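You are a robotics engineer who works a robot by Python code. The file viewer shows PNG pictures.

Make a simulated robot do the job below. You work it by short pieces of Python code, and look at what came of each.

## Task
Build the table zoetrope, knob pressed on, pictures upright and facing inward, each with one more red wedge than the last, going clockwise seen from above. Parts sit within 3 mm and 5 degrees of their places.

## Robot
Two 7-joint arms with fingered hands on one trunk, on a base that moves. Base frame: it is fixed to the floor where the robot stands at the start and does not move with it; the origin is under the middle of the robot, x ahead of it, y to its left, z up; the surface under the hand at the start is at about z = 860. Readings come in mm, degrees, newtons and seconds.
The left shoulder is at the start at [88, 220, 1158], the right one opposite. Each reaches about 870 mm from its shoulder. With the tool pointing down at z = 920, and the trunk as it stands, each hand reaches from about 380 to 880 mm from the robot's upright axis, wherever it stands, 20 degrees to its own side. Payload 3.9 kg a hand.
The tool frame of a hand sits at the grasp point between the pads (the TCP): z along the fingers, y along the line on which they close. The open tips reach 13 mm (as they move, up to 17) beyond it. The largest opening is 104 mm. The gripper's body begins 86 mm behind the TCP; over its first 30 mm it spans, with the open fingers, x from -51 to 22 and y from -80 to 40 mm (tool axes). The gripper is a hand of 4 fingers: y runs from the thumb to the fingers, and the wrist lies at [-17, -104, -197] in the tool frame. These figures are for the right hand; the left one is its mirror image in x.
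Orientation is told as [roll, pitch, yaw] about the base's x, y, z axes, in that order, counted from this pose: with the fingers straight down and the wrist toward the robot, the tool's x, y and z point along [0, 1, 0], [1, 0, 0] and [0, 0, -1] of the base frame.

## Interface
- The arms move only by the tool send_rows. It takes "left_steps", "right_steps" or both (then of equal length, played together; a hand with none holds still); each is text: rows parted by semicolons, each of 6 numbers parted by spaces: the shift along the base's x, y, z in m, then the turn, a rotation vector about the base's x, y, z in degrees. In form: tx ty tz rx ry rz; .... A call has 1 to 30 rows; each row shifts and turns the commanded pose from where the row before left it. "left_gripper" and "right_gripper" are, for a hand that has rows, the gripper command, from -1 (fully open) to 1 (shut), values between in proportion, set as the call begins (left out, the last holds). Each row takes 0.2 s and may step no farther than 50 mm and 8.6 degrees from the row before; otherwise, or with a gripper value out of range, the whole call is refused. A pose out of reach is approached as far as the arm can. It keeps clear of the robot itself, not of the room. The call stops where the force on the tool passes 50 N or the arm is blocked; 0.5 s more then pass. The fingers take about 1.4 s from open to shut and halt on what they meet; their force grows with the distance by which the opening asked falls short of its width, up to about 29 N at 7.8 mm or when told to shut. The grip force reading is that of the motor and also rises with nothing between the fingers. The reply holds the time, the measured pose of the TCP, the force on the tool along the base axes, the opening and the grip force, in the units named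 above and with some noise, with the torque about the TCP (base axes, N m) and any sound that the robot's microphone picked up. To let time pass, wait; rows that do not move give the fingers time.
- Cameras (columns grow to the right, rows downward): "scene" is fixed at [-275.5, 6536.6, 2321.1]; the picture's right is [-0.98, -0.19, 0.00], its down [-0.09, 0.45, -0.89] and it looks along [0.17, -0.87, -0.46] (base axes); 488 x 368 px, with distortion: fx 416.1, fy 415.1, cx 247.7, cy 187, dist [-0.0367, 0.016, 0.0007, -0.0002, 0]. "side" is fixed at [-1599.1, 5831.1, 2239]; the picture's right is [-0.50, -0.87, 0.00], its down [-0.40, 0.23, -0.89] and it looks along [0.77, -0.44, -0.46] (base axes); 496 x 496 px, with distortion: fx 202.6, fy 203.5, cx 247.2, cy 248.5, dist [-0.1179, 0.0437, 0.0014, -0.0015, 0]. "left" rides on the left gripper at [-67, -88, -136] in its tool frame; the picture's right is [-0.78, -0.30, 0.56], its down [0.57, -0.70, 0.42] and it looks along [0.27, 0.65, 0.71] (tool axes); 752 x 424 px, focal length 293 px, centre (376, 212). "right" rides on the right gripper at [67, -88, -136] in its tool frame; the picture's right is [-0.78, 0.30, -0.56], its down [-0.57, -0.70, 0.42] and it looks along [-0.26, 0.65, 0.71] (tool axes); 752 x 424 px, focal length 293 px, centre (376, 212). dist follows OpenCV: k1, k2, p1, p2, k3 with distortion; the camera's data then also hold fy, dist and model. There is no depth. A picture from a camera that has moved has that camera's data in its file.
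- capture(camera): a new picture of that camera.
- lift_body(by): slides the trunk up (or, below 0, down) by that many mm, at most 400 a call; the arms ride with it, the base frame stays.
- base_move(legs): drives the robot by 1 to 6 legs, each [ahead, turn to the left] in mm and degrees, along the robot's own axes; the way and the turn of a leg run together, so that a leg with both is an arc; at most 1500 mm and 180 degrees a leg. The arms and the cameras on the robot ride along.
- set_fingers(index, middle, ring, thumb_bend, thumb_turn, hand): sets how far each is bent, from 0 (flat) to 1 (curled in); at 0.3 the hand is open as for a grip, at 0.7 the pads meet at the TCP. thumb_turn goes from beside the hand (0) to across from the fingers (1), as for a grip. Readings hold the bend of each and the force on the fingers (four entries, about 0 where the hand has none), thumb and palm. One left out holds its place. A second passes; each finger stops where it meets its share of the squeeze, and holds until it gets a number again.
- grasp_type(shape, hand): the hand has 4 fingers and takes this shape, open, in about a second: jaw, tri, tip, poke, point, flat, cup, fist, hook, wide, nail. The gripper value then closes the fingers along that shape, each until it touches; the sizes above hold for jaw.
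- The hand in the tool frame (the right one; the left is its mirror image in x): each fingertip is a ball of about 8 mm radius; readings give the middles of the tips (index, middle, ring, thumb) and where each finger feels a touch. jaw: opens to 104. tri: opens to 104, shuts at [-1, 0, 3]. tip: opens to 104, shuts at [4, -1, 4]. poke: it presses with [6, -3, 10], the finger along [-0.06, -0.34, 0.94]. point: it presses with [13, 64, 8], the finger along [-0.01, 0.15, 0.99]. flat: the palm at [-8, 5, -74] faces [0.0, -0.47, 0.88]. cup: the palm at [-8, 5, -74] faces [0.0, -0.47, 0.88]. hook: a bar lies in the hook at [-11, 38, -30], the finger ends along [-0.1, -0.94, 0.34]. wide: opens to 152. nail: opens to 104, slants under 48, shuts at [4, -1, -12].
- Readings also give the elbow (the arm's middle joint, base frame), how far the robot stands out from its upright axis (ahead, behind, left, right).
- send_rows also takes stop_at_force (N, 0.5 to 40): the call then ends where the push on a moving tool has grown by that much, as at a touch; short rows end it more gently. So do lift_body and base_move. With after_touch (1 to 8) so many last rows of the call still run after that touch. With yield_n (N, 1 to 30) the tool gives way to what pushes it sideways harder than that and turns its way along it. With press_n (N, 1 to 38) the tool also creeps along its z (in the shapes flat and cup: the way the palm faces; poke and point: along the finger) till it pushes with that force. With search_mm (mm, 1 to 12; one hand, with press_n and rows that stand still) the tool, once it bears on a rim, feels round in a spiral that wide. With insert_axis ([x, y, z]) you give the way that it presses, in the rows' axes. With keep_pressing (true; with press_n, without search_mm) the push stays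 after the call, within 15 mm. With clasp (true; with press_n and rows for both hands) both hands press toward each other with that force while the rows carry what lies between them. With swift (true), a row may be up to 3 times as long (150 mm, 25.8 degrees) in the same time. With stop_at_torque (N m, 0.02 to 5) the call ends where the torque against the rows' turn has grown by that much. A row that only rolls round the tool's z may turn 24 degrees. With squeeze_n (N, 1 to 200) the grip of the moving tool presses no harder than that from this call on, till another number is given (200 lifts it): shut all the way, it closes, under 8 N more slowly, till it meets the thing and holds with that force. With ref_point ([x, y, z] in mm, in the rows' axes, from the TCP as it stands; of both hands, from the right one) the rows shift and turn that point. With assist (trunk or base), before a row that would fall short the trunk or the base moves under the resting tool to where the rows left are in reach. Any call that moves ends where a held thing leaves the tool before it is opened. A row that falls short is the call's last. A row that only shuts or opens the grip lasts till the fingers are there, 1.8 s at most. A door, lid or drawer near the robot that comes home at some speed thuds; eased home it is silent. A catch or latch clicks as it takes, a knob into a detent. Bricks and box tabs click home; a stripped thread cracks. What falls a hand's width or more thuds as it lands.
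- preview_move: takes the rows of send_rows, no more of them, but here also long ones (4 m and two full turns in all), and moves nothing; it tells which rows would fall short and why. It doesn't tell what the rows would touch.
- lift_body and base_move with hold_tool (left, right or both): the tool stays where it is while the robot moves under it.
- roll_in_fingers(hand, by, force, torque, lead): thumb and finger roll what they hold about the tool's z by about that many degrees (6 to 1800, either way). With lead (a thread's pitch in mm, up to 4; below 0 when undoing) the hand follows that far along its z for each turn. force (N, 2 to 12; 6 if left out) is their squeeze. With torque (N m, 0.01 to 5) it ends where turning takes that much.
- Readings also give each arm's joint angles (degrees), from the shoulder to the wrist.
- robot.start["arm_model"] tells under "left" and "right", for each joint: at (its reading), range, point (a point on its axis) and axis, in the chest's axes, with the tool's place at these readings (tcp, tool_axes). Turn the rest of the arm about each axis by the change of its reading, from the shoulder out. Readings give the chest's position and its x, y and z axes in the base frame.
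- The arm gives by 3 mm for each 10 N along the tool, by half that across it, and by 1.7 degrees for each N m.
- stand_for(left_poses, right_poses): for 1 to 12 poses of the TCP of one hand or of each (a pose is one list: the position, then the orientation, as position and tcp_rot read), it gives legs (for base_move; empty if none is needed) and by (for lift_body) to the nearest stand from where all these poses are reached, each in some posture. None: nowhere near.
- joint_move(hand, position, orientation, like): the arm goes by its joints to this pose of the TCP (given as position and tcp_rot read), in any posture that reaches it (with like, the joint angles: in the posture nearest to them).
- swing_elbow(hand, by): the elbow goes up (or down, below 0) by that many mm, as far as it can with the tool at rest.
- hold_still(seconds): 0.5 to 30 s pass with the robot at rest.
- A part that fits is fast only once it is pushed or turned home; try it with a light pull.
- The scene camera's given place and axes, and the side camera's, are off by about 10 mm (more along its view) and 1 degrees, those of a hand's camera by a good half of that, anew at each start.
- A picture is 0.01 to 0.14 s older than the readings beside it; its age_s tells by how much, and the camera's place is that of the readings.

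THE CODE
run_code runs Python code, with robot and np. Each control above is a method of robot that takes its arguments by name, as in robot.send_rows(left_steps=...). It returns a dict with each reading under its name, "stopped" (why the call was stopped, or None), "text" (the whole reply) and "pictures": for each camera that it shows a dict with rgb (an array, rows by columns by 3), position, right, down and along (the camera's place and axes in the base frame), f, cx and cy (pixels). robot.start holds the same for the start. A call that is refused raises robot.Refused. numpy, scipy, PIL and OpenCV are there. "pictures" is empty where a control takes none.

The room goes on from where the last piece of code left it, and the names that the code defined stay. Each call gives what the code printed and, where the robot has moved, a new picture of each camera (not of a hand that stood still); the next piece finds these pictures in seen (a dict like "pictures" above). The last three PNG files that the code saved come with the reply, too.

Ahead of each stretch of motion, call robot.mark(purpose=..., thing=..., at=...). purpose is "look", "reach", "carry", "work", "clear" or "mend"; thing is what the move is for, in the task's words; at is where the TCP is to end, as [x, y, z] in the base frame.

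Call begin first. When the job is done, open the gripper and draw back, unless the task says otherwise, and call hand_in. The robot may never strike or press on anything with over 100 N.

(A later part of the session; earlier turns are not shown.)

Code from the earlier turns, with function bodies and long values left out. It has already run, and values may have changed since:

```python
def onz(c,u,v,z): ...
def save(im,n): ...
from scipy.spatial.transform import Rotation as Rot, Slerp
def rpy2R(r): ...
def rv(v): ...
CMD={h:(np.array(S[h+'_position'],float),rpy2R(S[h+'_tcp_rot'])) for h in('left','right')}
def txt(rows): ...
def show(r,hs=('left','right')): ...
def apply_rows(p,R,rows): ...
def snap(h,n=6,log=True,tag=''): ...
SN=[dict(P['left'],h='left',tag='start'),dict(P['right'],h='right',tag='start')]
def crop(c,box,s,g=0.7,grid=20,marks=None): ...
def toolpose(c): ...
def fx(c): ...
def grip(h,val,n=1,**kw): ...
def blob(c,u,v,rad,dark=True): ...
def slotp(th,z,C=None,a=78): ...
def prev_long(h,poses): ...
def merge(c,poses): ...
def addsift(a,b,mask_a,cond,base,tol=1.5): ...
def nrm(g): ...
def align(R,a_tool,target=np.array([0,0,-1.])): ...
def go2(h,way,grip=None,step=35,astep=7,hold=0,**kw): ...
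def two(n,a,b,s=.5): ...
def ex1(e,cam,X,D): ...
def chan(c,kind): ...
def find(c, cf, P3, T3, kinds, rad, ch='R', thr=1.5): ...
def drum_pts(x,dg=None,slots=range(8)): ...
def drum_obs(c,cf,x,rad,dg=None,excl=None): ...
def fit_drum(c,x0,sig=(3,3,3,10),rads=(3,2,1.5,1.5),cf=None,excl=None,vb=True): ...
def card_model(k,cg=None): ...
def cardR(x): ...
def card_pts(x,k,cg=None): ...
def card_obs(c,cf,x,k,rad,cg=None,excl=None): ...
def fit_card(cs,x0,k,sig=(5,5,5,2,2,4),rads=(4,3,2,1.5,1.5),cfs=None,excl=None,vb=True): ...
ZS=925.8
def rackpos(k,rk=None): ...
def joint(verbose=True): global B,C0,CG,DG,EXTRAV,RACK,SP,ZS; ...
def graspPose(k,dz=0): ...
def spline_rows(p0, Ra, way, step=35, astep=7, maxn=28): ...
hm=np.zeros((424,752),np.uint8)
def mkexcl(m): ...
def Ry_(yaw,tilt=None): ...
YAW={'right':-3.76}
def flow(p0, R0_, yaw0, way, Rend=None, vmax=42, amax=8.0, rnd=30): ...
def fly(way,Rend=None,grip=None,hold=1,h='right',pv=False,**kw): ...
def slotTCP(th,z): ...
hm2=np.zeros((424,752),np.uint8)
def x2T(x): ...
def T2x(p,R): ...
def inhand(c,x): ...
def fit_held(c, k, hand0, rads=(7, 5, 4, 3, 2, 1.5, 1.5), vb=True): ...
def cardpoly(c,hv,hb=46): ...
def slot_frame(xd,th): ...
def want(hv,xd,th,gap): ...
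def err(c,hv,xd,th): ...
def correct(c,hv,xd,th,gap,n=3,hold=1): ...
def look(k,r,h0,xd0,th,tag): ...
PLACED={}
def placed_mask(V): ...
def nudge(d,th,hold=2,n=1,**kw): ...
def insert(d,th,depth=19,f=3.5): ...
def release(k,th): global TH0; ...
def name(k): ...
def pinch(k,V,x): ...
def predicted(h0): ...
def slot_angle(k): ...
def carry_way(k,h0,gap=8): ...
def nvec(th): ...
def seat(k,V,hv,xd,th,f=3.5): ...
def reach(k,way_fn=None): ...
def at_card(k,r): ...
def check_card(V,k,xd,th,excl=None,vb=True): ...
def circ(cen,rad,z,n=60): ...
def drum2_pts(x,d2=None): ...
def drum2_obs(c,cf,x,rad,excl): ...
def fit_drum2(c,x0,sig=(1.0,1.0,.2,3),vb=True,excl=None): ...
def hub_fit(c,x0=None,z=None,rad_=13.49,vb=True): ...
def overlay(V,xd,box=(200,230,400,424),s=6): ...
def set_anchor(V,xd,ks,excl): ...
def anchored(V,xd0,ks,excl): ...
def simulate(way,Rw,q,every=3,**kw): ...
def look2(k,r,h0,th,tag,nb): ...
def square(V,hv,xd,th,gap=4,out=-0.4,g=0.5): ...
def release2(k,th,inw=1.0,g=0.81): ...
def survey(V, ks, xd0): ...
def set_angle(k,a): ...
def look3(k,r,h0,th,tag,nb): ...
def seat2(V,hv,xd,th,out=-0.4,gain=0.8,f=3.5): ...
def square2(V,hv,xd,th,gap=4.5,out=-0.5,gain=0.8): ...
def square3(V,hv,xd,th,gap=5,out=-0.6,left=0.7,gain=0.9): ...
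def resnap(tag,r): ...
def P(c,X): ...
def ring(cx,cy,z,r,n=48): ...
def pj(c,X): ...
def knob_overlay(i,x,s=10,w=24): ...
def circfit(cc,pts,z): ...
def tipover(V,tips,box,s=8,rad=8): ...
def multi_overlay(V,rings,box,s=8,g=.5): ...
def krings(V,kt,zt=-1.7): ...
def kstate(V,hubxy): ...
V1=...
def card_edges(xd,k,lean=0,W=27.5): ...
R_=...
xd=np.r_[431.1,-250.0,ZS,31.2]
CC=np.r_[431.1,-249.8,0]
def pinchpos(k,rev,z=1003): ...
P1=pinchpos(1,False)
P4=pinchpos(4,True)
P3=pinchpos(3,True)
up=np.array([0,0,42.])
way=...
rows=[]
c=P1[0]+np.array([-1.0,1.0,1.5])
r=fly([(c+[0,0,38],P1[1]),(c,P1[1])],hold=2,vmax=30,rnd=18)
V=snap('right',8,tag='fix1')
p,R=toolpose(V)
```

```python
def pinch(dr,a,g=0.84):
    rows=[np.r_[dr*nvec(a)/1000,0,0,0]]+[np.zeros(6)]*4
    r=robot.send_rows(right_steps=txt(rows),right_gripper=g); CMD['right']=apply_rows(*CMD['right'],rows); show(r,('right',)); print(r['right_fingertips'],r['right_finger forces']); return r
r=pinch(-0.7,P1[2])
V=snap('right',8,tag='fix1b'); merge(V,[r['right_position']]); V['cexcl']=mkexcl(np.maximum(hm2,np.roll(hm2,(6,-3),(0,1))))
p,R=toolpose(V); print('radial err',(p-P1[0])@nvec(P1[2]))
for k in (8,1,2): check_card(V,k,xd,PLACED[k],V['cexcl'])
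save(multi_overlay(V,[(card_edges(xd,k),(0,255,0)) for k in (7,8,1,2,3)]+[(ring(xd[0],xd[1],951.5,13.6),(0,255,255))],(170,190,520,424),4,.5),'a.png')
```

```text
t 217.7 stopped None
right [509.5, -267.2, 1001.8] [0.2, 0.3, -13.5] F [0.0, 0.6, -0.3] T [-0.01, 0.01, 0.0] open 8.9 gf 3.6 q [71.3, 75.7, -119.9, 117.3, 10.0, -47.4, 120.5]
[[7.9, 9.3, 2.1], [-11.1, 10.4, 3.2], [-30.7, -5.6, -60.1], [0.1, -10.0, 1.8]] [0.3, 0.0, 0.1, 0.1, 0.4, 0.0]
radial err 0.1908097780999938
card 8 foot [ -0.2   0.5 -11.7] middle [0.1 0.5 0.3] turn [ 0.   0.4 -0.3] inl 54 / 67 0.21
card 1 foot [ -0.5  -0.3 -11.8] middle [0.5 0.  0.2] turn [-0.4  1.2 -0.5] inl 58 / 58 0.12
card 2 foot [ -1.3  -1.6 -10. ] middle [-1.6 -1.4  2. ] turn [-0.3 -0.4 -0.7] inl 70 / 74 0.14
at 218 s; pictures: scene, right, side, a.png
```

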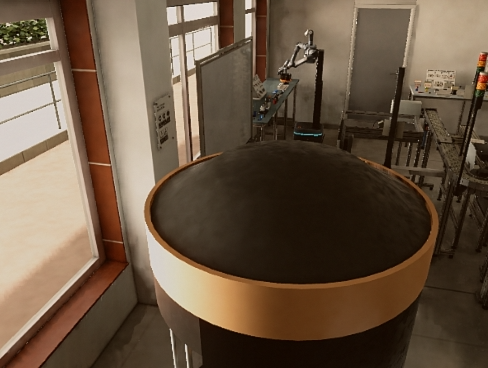

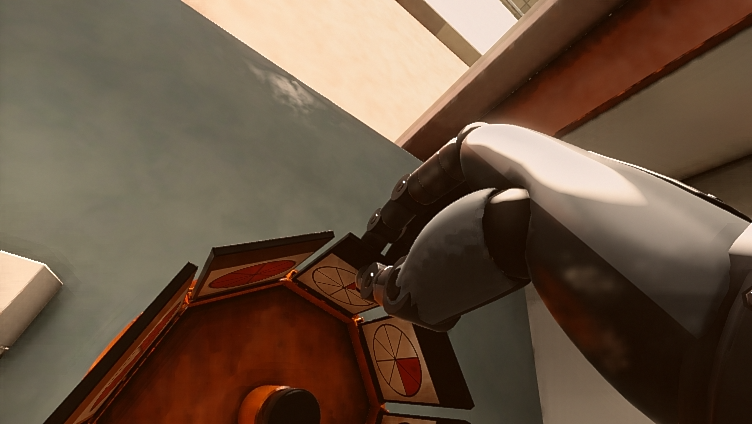

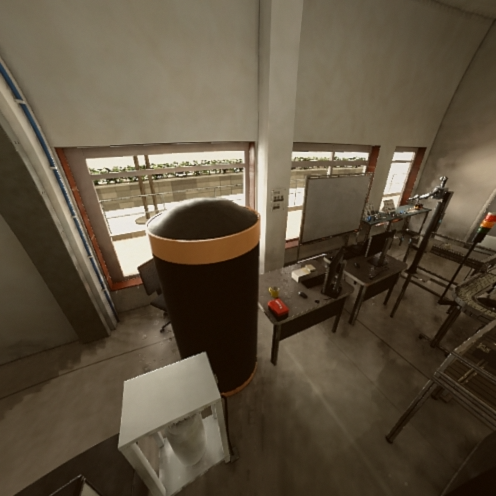

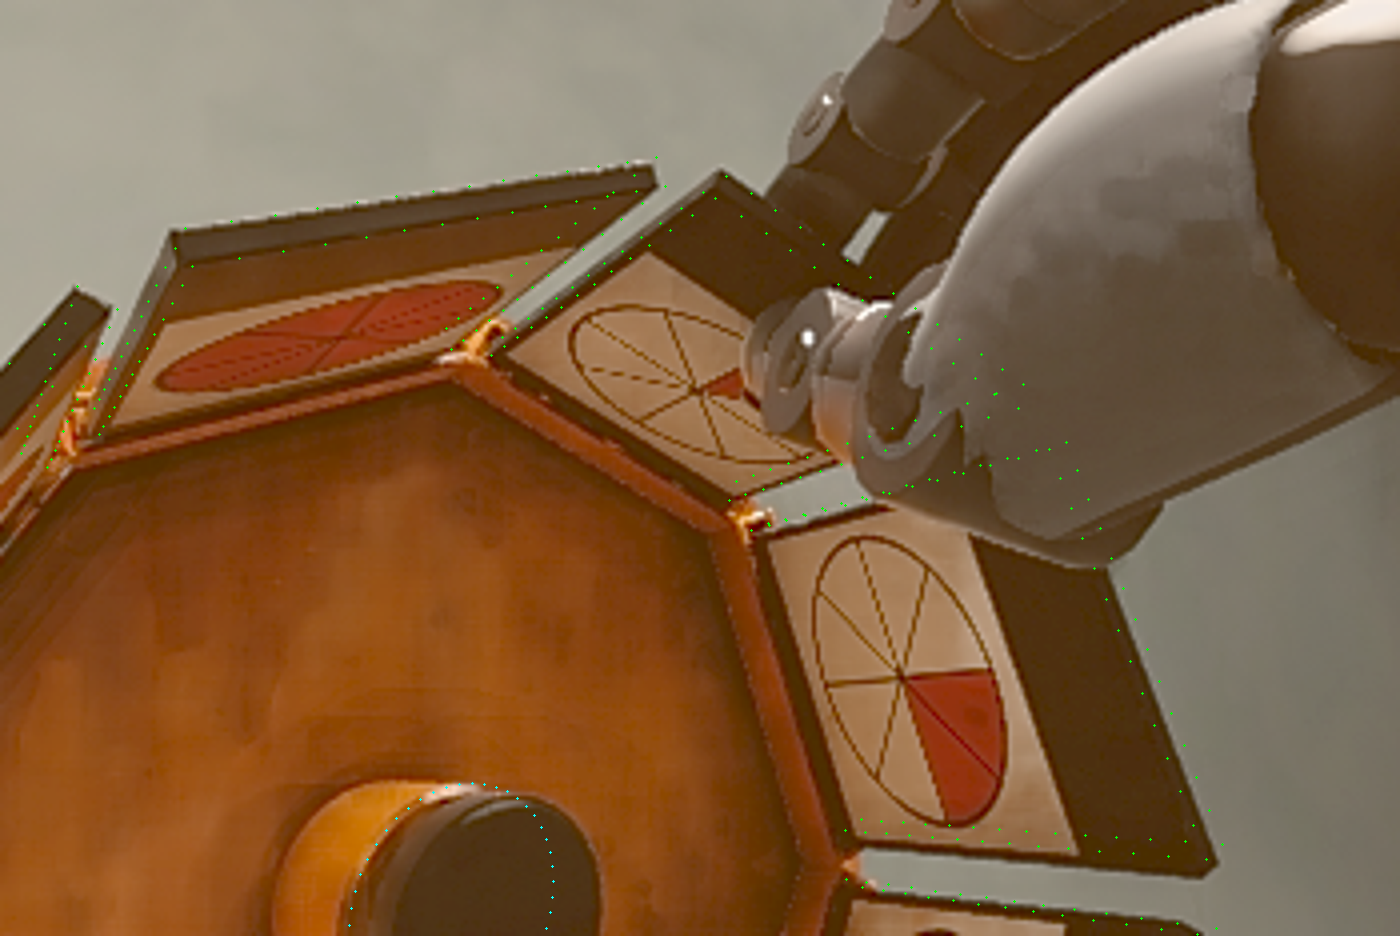

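```python
rows=[np.r_[-0.3*nvec(P1[2])/1000,0,0,0]]+[np.zeros(6)]*2
r=robot.send_rows(right_steps=txt(rows),right_gripper=0.45); CMD['right']=apply_rows(*CMD['right'],rows); show(r,('right',)); print(r['right_fingertips'],r['right_finger forces'])
V=snap('right',8,tag='fix1c'); merge(V,[r['right_position']]); V['cexcl']=mkexcl(hm)
xs_={k:check_card(V,k,xd,PLACED[k],V['cexcl']) for k in (8,1,2)}
def lean(x,k): 
    o,Rs,a=slot_frame(xd,PLACED[k]); return np.degrees(Rot.from_matrix(Rs.T@cardR(x)).as_rotvec())[1]
if all(abs(lean(x,k))<1.8 for k,x in xs_.items()):
    robot.mark(purpose='mend',thing=name(4),at=[float(v) for v in P4[0].round()])
    p0=CMD['right'][0]; c=P4[0]+np.array([1.0,2.0,1.5])
    r=fly([(p0+[0,0,42],P1[1]),(c+[0,0,42],P4[1]),(c,P4[1])],hold=2,vmax=32,rnd=16)
    V=snap('right',8,tag='fix4'); merge(V,[r['right_position']]); V['cexcl']=mkexcl(hm)
    p,R=toolpose(V); print(p,'want',P4[0],'radial err',(p-P4[0])@nvec(P4[2]))
save(multi_overlay(V,[(card_edges(xd,k),(0,255,0)) for k in range(1,9)]+[(ring(xd[0],xd[1],951.5,13.6),(0,255,255))],(150,60,520,424),3,.5),'a.png')
```

```text
t 219.5 stopped None
right [509.5, -267.2, 1001.8] [0.2, 0.3, -13.5] F [-0.7, 0.4, 0.0] T [-0.03, 0.01, -0.01] open 28.5 gf 0.2 q [71.3, 75.7, -119.9, 117.3, 10.0, -47.4, 120.5]
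[[8.1, 21.8, 3.5], [-10.9, 22.5, 3.6], [-29.4, -6.6, -54.6], [0.2, -23.0, 2.8]] [0.1, 0.1, 0.0, 0.0, 0.0, 0.0]
card 8 foot [ -0.2   0.5 -11.6] middle [0.  0.6 0.4] turn [-0.1  0.3 -0.4] inl 57 / 68 0.18
card 1 foot [ -0.5  -0.4 -11.8] middle [-0.6 -0.   0.2] turn [-0.5 -0.  -0.8] inl 48 / 49 0.12
card 2 foot [ -0.4  -2.1 -11.5] middle [-0.5 -2.1  0.5] turn [-0.  -0.1 -0.7] inl 47 / 52 0.17
t 222.4 stopped None
right [371.3, -288.9, 1001.7] [0.0, 0.3, 31.1] F [1.7, -0.5, -0.6] T [-0.03, 0.0, -0.03] open 28.5 gf 0.1 q [46.7, 99.2, -105.6, 119.5, -51.5, -8.1, 125.0]
cmd [ 365.6 -286.9 1004.5] [ 0.   0.  31.2] [0.0, 0.0, 0.1, 0.0, 0.0, 0.0]
[ 370.88901141 -288.40230592 1001.22971959] want [ 364.63338853 -288.88451816 1003.        ] radial err -5.600635200547913
at 222 s; pictures: scene, right, side, a.png
```

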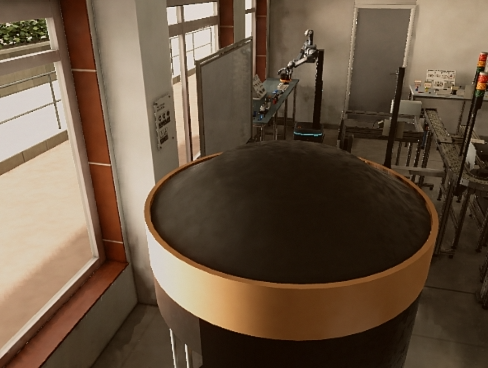

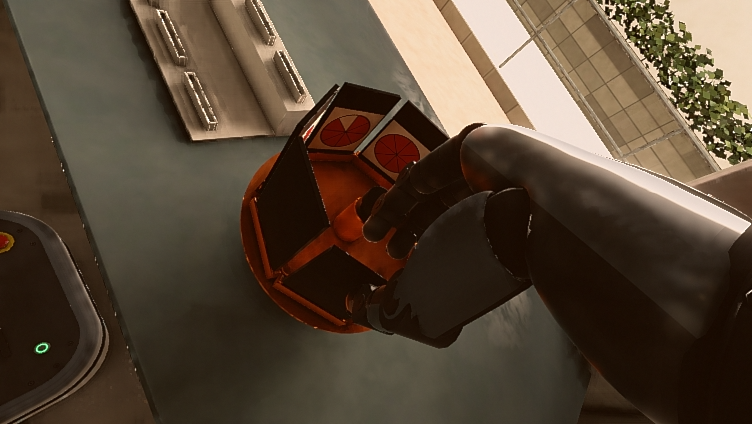

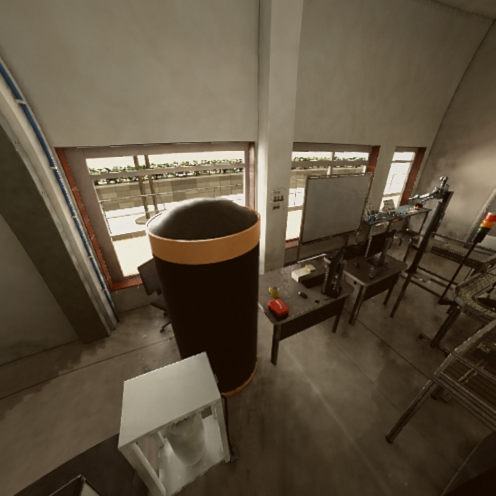

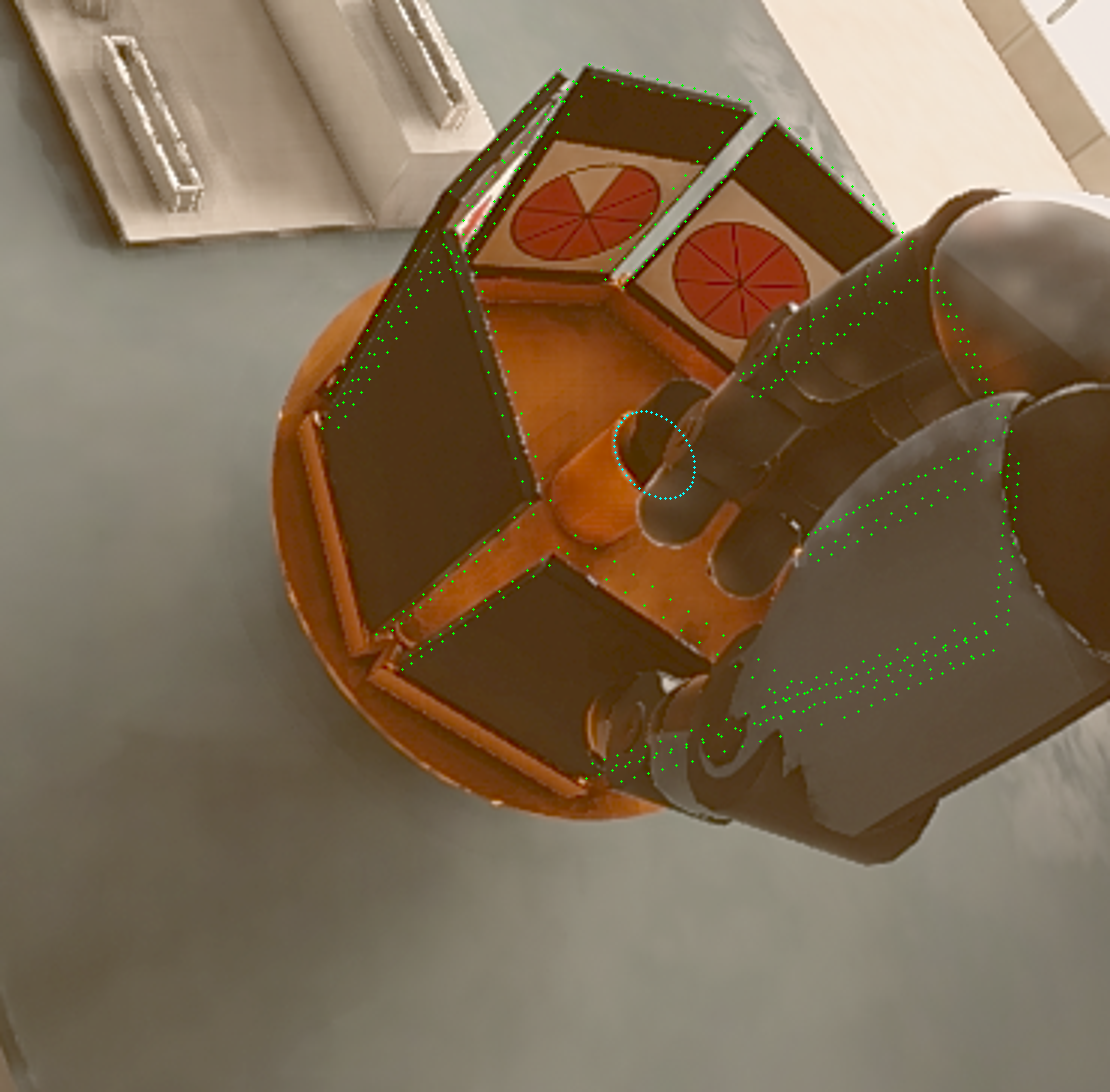

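```python
V['cexcl']=mkexcl(hm)
xs=survey(V,(7,8),xd)
xa=fit_drum(V,xs,sig=(1,1,.3,1),excl=mkexcl(hm))
save(multi_overlay(V,[(card_edges(xs,4,3.4),(255,255,0)),(card_edges(xs,5),(0,255,0)),(ring(xs[0],xs[1],951.5,13.6),(0,255,255))],(240,130,420,340),6,.45),'a.png')
p,R=toolpose(V); a4=slot_frame(xs,PLACED[4])[2]
print('TCP radial',(p[:2]-xs[:2])@nvec(a4)[:2],'lateral',(p[:2]-xs[:2])@nvec(a4+90)[:2])
```

```text
card 7 foot [  0.7  -1.  -11.6] middle [ 0.6 -0.7  0.4] turn [-0.3 -0.1 -0.8] inl 59 / 78 0.22
card 8 foot [ -0.1  -0.5 -10.2] middle [-0.7  0.1  1.8] turn [-0.7 -0.7 -1.4] inl 57 / 69 0.21
survey [ 431.08 -248.62   30.09] [ 0.6  0.3  0.6 -0.1 -0.4 -0.5 -0.   1.7]
fix4 drum [ 429.46 -250.17  925.53   29.51] n 61 res 0.42
TCP radial 72.02684100125002 lateral 4.2411102666886515
at 222 s; pictures: a.png
```

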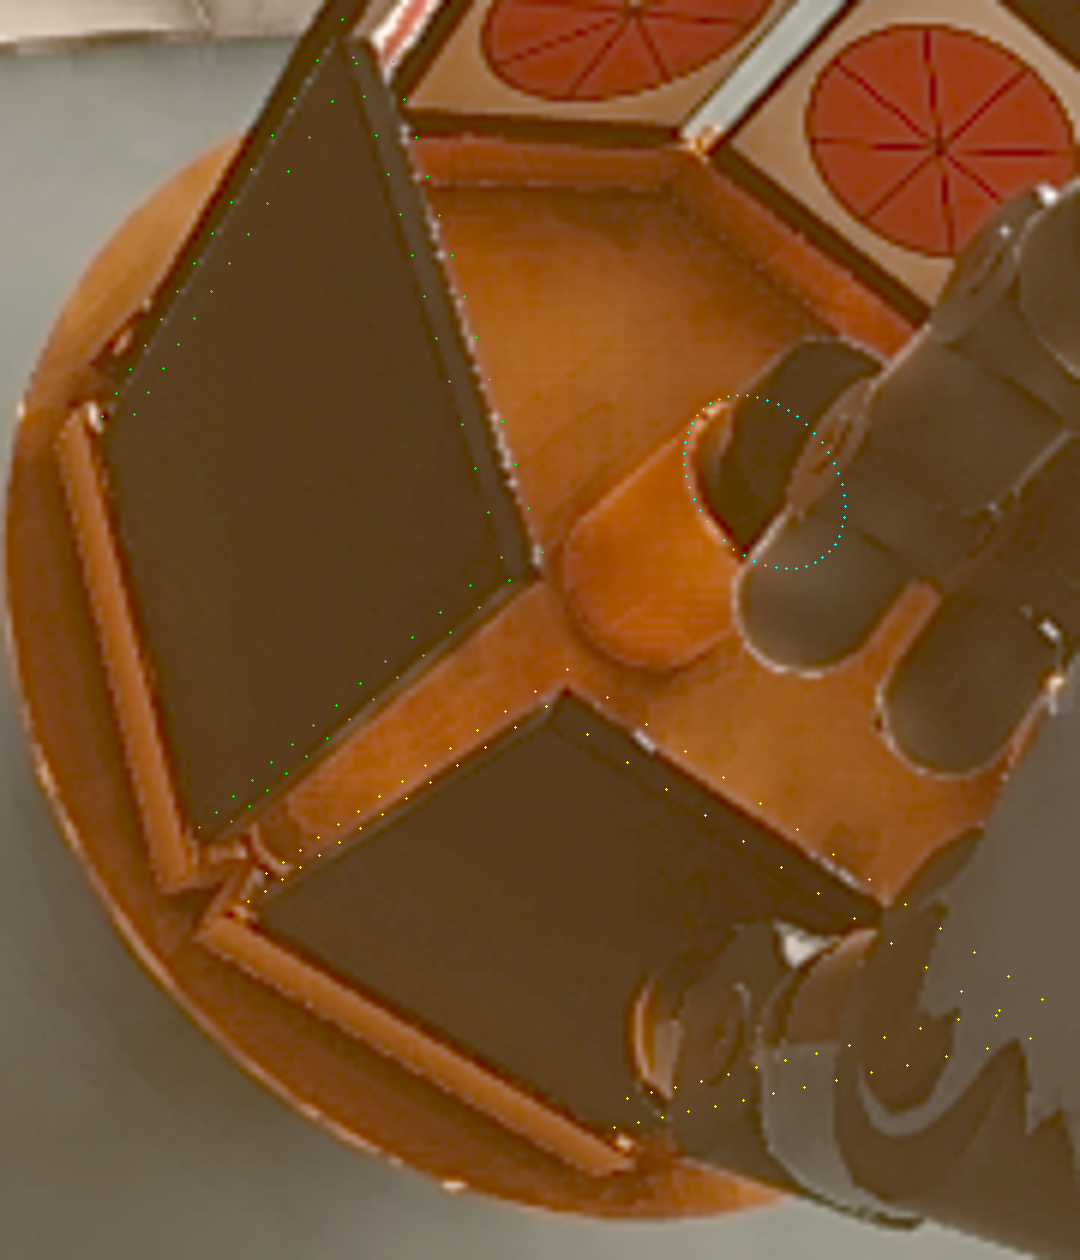

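```python
def tooly(V,pts,z=1009.9):
    cc=fx(V); p,R=toolpose(V); return np.array([R.T@(np.array(onz(cc,u,v,z))-p) for u,v in pts])
pi=np.array([(568,688),(650,741),(760,818),(870,898)])/6+[240,130]-.5; po=np.array([(548,718),(600,753),(700,823),(780,880)])/6+[240,130]-.5
print(tooly(V,pi).round(1),tooly(V,po).round(1))
Vb=[c for c in SN if c.get('tag')=='fix1b'][-1]
pi=np.array([(720,172),(780,210),(860,265)])/4+[170,190]-.5
print(tooly(Vb,pi).round(1))
```

```text
[[ 31.2 -10.6  -8.7]
 [ 22.6 -10.4  -8.7]
 [ 10.4 -10.7  -8.7]
 [ -2.4 -11.2  -8.6]] [[ 31.5 -14.1  -8.7]
 [ 26.2 -14.1  -8.7]
 [ 15.4 -14.4  -8.7]
 [  6.5 -14.7  -8.6]]
[[26.5  0.7 -8.6]
 [16.4  1.3 -8.6]
 [ 2.2  1.4 -8.7]]
at 222 s; pictures: none, as the robot has not moved
```

```python
yw=P4[1]; v=-5.8*nvec(yw)+2.0*nvec(yw+90); rows=[np.r_[v/2000,0,0,-0.45]]*2+[np.zeros(6)]*2
r=robot.send_rows(right_steps=txt(rows),right_gripper=0.6); CMD['right']=apply_rows(*CMD['right'],rows); show(r,('right',)); YAW['right']=yw-0.9
p_old,R_old=toolpose(V)
Xup=p_old+R_old@np.array([2.6,-7.65,0])
V=snap('right',8,tag='fix4b'); merge(V,[r['right_position']]); p,R=toolpose(V); print('upright card in tool',(R.T@(Xup-p)).round(2))
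save(crop(V,(300,200,420,320),9,.45,10),'a.png')
```

```text
t 223.4 stopped None
right [362.7, -289.6, 1001.4] [0.1, 0.1, 30.4] F [0.4, -0.5, -0.2] T [0.04, 0.04, -0.01] open 18.8 gf 0.0 q [45.0, 100.2, -104.8, 120.4, -53.1, -8.7, 126.1]
upright card in tool [-0.92  0.99  0.48]
at 223 s; pictures: scene, right, side, a.png
```

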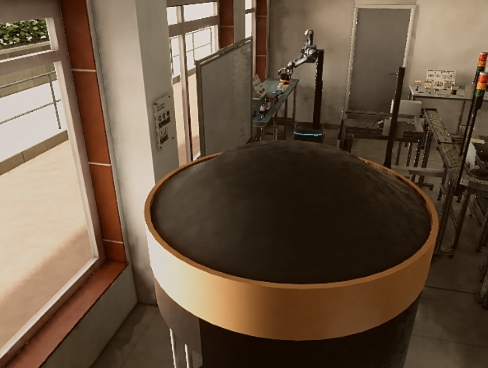

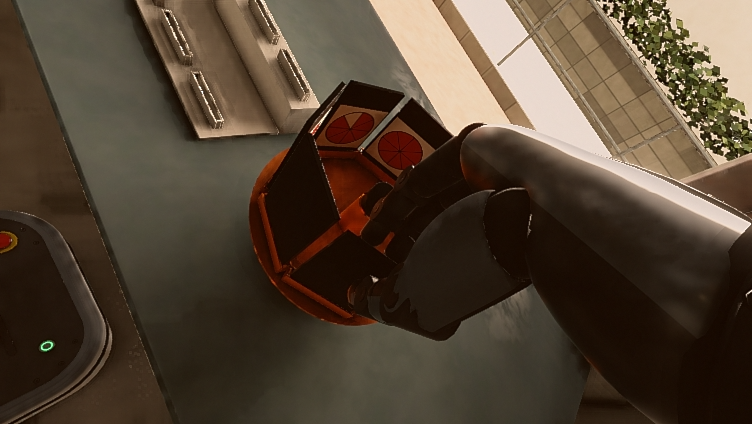

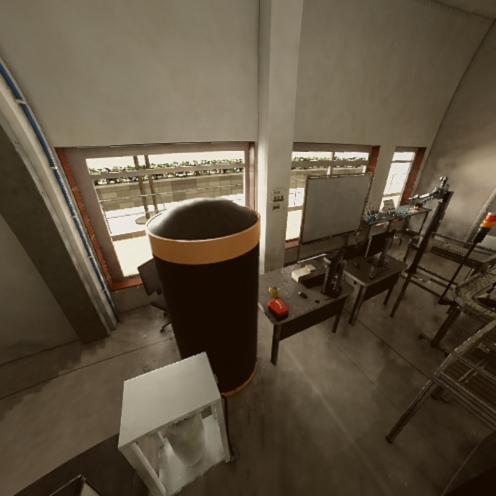

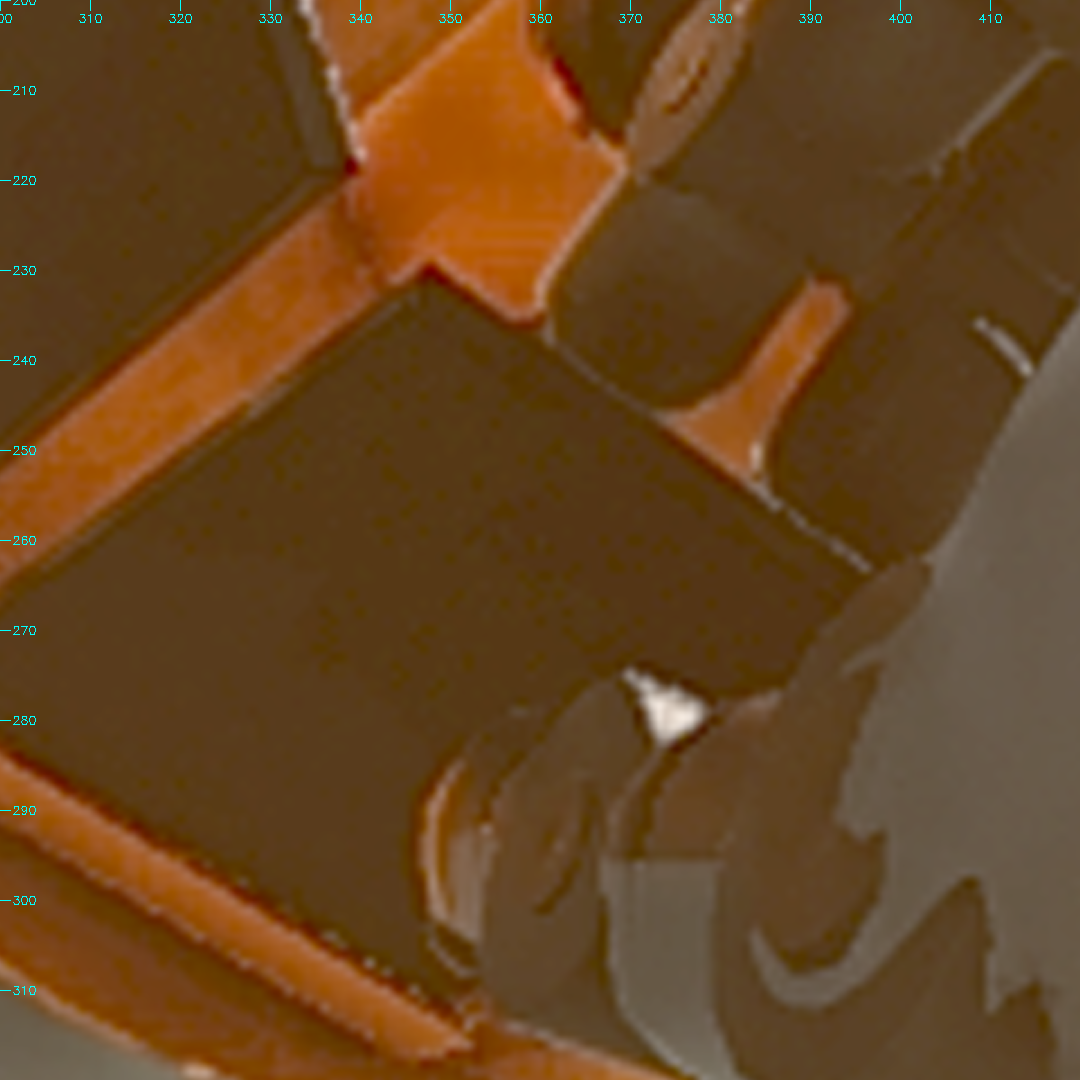

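```python
pi=np.array([(430,259),(560,347),(760,489),(865,566)])/9+[300,200]-.5
ty=tooly(V,pi); print(ty.round(1))
yup=ty[1:3,1].mean()-1.85+5.3; d=yup+0.8; print('upright at',yup,'shift along tool y',d)
r=pinch(np.clip(d*0.55,-1.5,1.5),yw)
V=snap('right',8,tag='fix4c'); merge(V,[r['right_position']]); p,R=toolpose(V); print('upright card in tool',(R.T@(Xup-p)).round(2))
xs2=np.r_[xs[:2]+1.0*nvec(a4)[:2],xs[2:]]
save(multi_overlay(V,[(card_edges(xs2,4,0),(255,255,0)),(card_edges(xs2,5),(0,255,0)),(ring(xs[0],xs[1],951.5,13.6),(0,255,255))],(240,130,420,340),6,.45),'a.png')
```

```text
[[28.5  2.5 -8.2]
 [18.7  2.7 -8.2]
 [ 2.7  2.6 -8.2]
 [-6.1  2.4 -8.2]]
upright at 6.076692367195573 shift along tool y 6.876692367195573
t 224.4 stopped None
right [363.6, -290.1, 1001.7] [0.1, 0.2, 30.6] F [0.1, -0.5, -0.2] T [0.02, -0.05, 0.0] open 6.8 gf 0.0 q [45.2, 100.0, -104.9, 120.3, -52.7, -8.7, 125.8]
[[7.9, 12.3, 4.5], [-9.9, 11.9, 4.1], [-30.2, -6.6, -53.8], [-0.5, -13.1, 3.7]] [0.0, 0.1, 0.0, 0.0, 0.0, 0.1]
upright card in tool [ 0.01 -0.6   0.19]
at 225 s; pictures: scene, right, side, a.png
```

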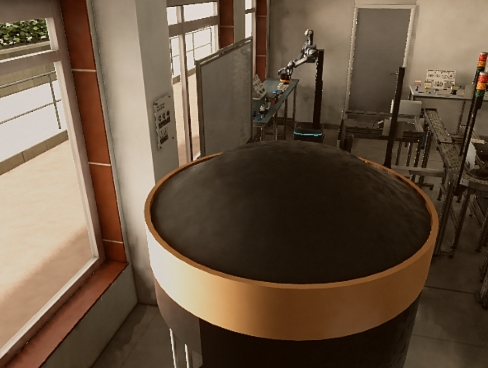

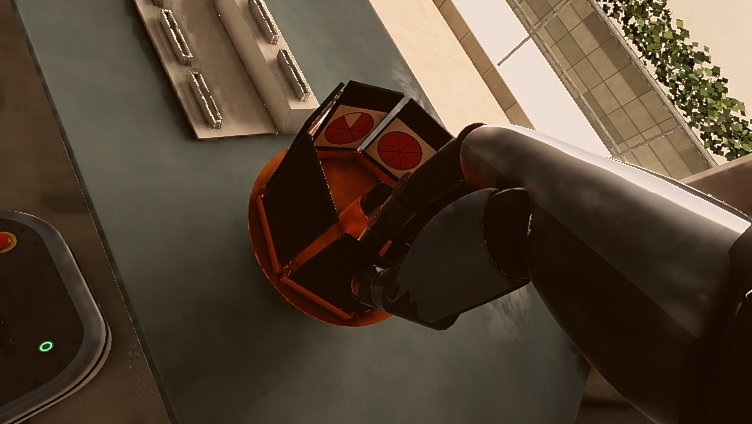

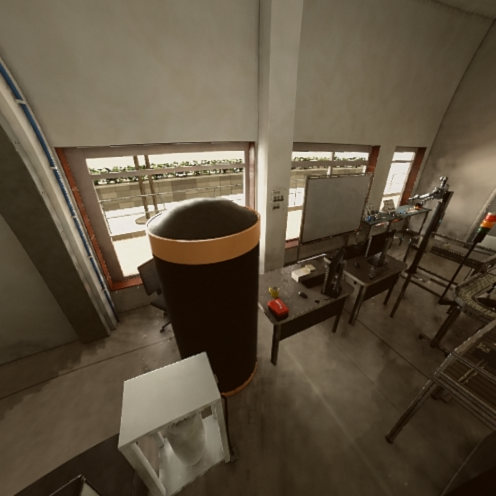

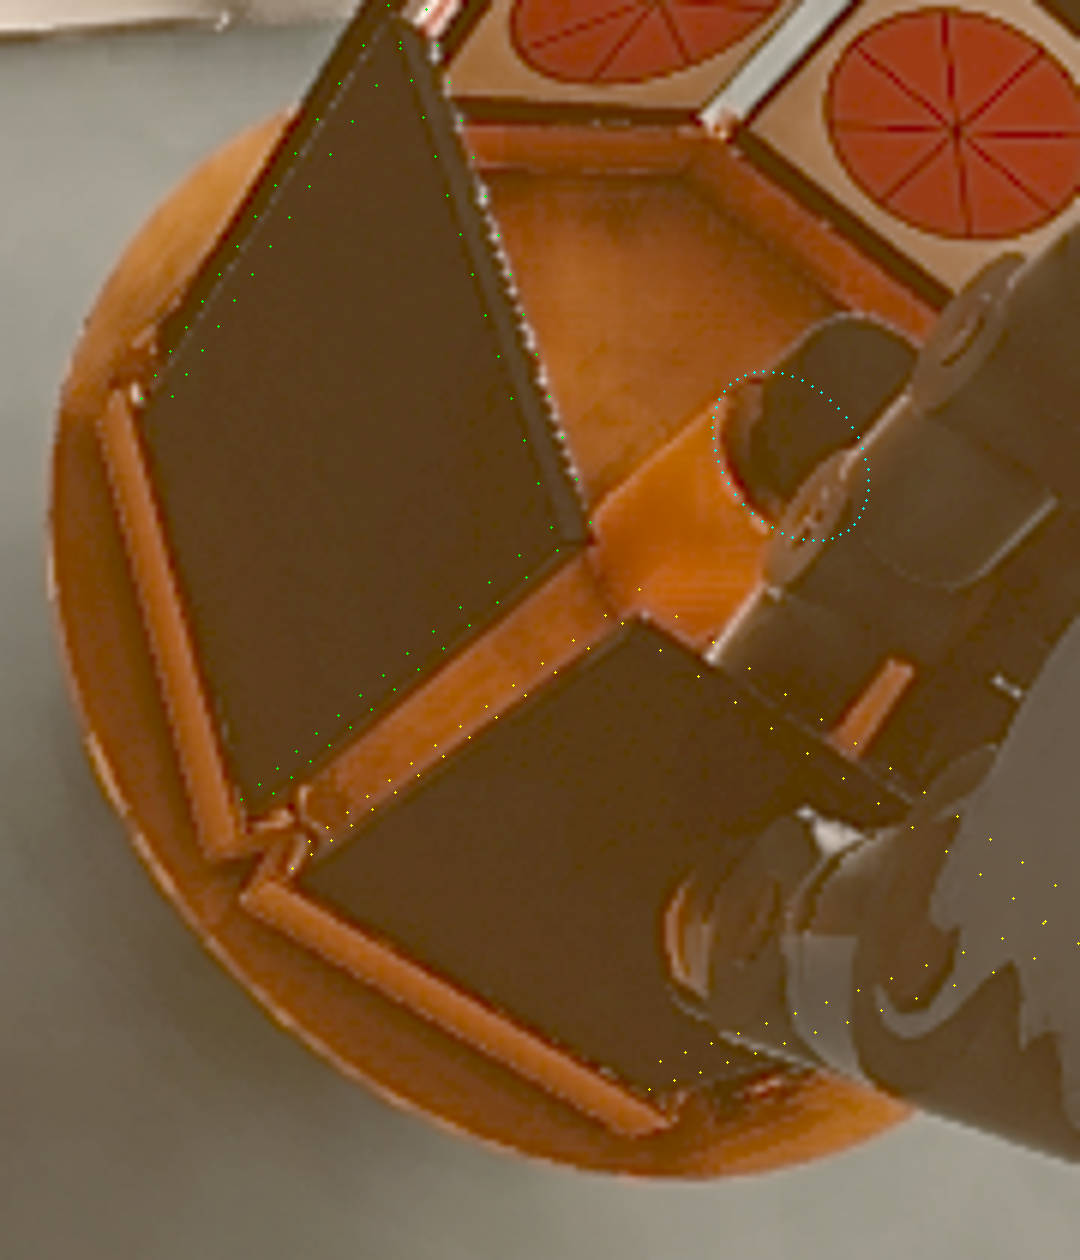

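```python
pi=np.array([(640,612),(700,652),(835,745),(905,797)])/6+[240,130]-.5
print(tooly(V,pi).round(1))
xd=np.r_[431.0,-249.6,ZS,30.4]; P3=pinchpos(3,True); print(P3)
robot.mark(purpose='mend',thing=name(3),at=[float(v) for v in P3[0].round()])
p0=CMD['right'][0]; c=P3[0]+np.array([-1.0,3.0,2.0])
rows=[np.zeros(6)]+flow(*CMD['right'],YAW['right'],[(p0+[0,0,40],YAW['right']+2),(c+[0,0,40],P3[1]-2),(c,P3[1])],None,vmax=32,rnd=16)+[np.zeros(6)]*2
r=robot.send_rows(right_steps=txt(rows),right_gripper=0.38); CMD['right']=apply_rows(*CMD['right'],rows); YAW['right']=P3[1]; show(r,('right',)); print(r['right_finger forces'])
V=snap('right',8,tag='fix3'); merge(V,[r['right_position']]); V['cexcl']=mkexcl(hm)
p,R=toolpose(V); print(p,'want',P3[0],'err in tool',(R.T@(P3[0]-p)).round(1))
save(multi_overlay(V,[(card_edges(xd,k),(0,255,0)) for k in (3,4,5,6,7)]+[(ring(xd[0],xd[1],951.5,13.6),(0,255,255))],(230,70,450,340),5,.45),'a.png')
```

```text
[[28.4  0.1 -8.5]
 [21.7  0.3 -8.5]
 [ 5.9  0.4 -8.5]
 [-2.7  0.1 -8.5]]
(array([ 410.69774331, -324.15830769, 1003.        ]), np.float64(75.4), np.float64(-104.6))
t 228.4 stopped None
right [411.6, -323.1, 1002.5] [0.2, 0.1, 75.3] F [-0.9, 0.0, 0.2] T [-0.03, 0.01, 0.01] open 30.4 gf 0.0 q [18.6, 87.6, -60.1, 95.3, -43.8, 41.3, 80.2]
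[0.0, 0.0, 0.0, 0.0, 0.1, 0.1]
[ 412.08260629 -323.78589882 1003.05255306] want [ 410.69774331 -324.15830769 1003.        ] err in tool [ 1.2 -0.7  0.1]
at 228 s; pictures: scene, right, side, a.png
```

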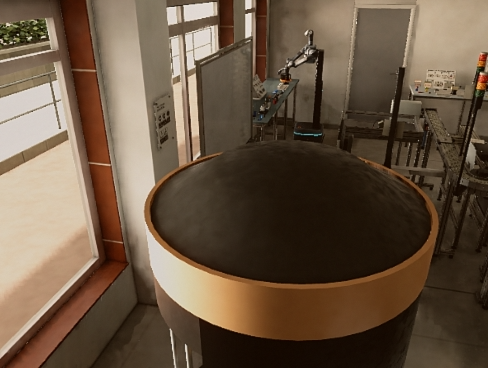

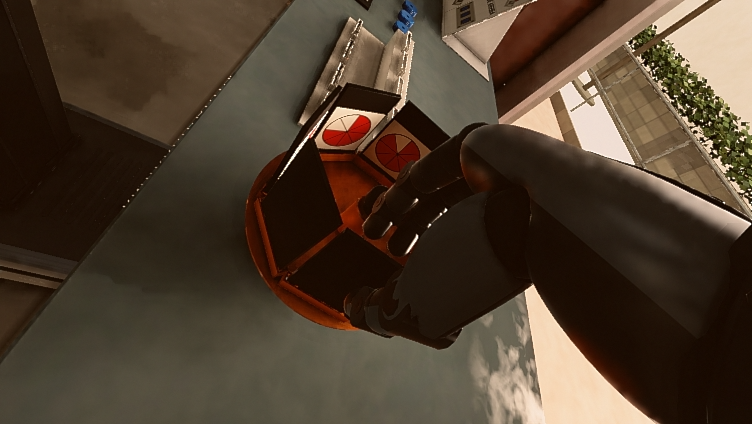

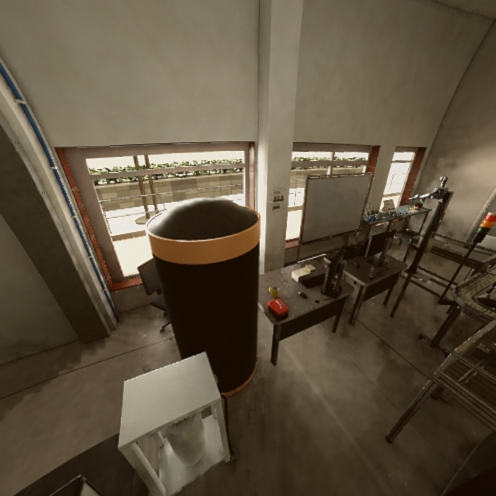

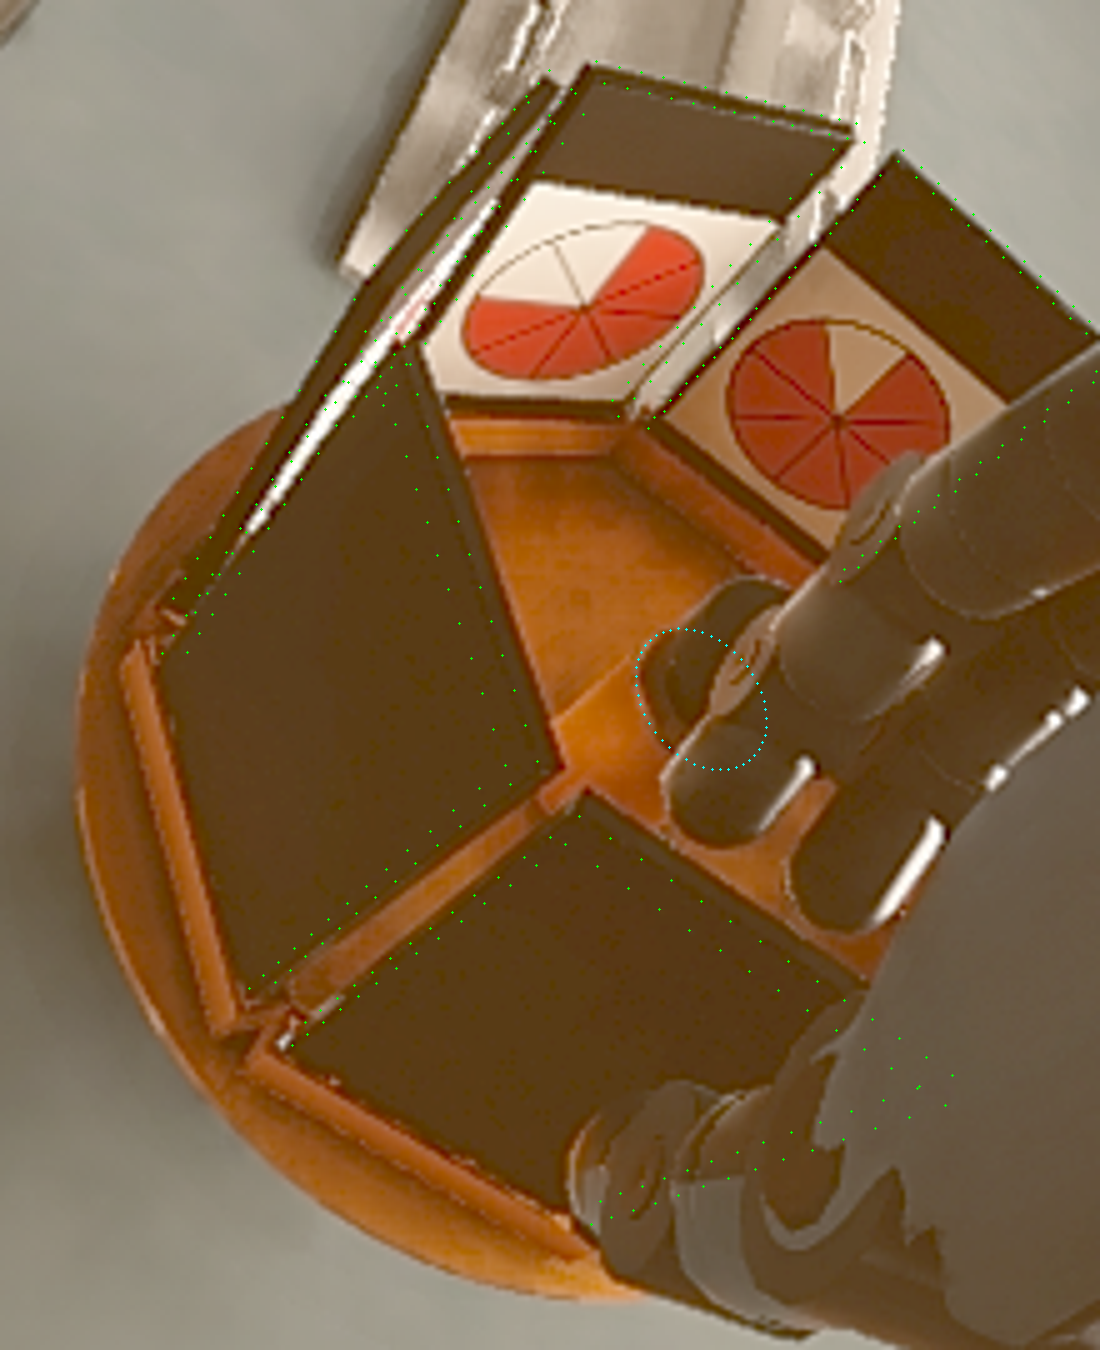

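```python
def radial(V,pts,z,a,c):
    cc=fx(V); X=np.array([onz(cc,u,v,z) for u,v in pts])[:,:2]-c[:2]; return (X@nvec(a)[:2]).round(1),(X@nvec(a+90)[:2]).round(1)
xs=survey(V,(6,7),xd); xa=fit_drum(V,xs,sig=(1,1,.3,1),excl=mkexcl(hm))
o=np.array([230,70])-.5
a4=slot_frame(xd,PLACED[4])[2]; a3=slot_frame(xd,PLACED[3])[2]
print('4 top inner',radial(V,np.array([(421,347),(466,477),(521,642),(563,765)])/5+o,1009.9,a4,xd))
print('4 slot outer wall foot/rim',radial(V,np.array([(120,665),(165,840),(215,1025)])/5+o,913.7,a4,xd),radial(V,np.array([(137,655),(182,830),(235,1020)])/5+o,925.7,a4,xd))
print('3 top inner',radial(V,np.array([(588,787),(670,843),(780,918),(865,980)])/5+o,1009.9,a3,xd))
print('3 slot outer',radial(V,np.array([(250,1072),(420,1170),(565,1256)])/5+o,913.7,a3,xd),radial(V,np.array([(265,1050),(430,1148),(585,1238)])/5+o,925.7,a3,xd))
Vc=[c for c in SN if c.get('tag')=='fix4c'][-1]; o2=np.array([240,130])-.5; a5=slot_frame(xd,PLACED[5])[2]
print('5 top inner',radial(Vc,np.array([(437,60),(485,205),(545,385),(590,535)])/6+o2,1009.9,a5,xd))
print('5 slot outer',radial(Vc,np.array([(100,420),(150,630),(207,852)])/6+o2,913.7,a5,xd))
print('4 top inner before',radial(Vc,np.array([(640,612),(700,652),(835,745),(905,797)])/6+o2,1009.9,a4,xd))
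print('4 slot outer before',radial(Vc,np.array([(240,903),(440,1025),(625,1135)])/6+o2,913.7,a4,xd))
save(crop(V,(240,125,360,290),8,.45,10),'a.png'); save(crop(Vc,(240,125,360,290),8,.45,10),'b.png')
```

```text
card 6 foot [  0.3   0.6 -10.8] middle [0.4 0.8 1.2] turn [-0.3  0.1 -0.2] inl 70 / 75 0.19
card 7 foot [ -0.1   0.3 -10.5] middle [-0.3  0.8  1.5] turn [-0.6 -0.3 -0.5] inl 54 / 64 0.21
survey [ 430.37 -248.77   30.2 ] [ 0.3  1.2 -0.1  0.3 -0.4 -0.4 -0.8  1. ]
fix3 drum [ 429.79 -251.16  925.69   29.84] n 51 res 0.46
4 top inner (array([73.6, 73.4, 73.4, 73.3]), array([-25.7,  -7.9,  13.4,  28.4]))
4 slot outer wall foot/rim (array([82.6, 82.5, 82. ]), array([-31.6,  -1. ,  29.4])) (array([84. , 83.9, 83.3]), array([-27.6,   1.8,  31.6]))
3 top inner (array([72.4, 72.2, 72. , 72.3]), array([-28.1, -16.8,  -0.8,  12.2]))
3 slot outer (array([82.2, 81.9, 82. ]), array([-29. ,   1.9,  30.4])) (array([82.8, 82.7, 82.4]), array([-30.6,  -1.7,  27.4]))
5 top inner (array([77.6, 77.5, 77.3, 77.7]), array([-22.1,  -5.9,  13.1,  28. ]))
5 slot outer (array([82.4, 82.7, 82.5]), array([-31. ,  -0.4,  29.9]))
4 top inner before (array([78.5, 78.3, 78.2, 78.4]), array([-27.8, -21.1,  -5.4,   3.2]))
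4 slot outer before (array([82.8, 83.1, 83. ]), array([-30.3,   0.3,  30.5]))
at 228 s; pictures: a.png, b.png
```

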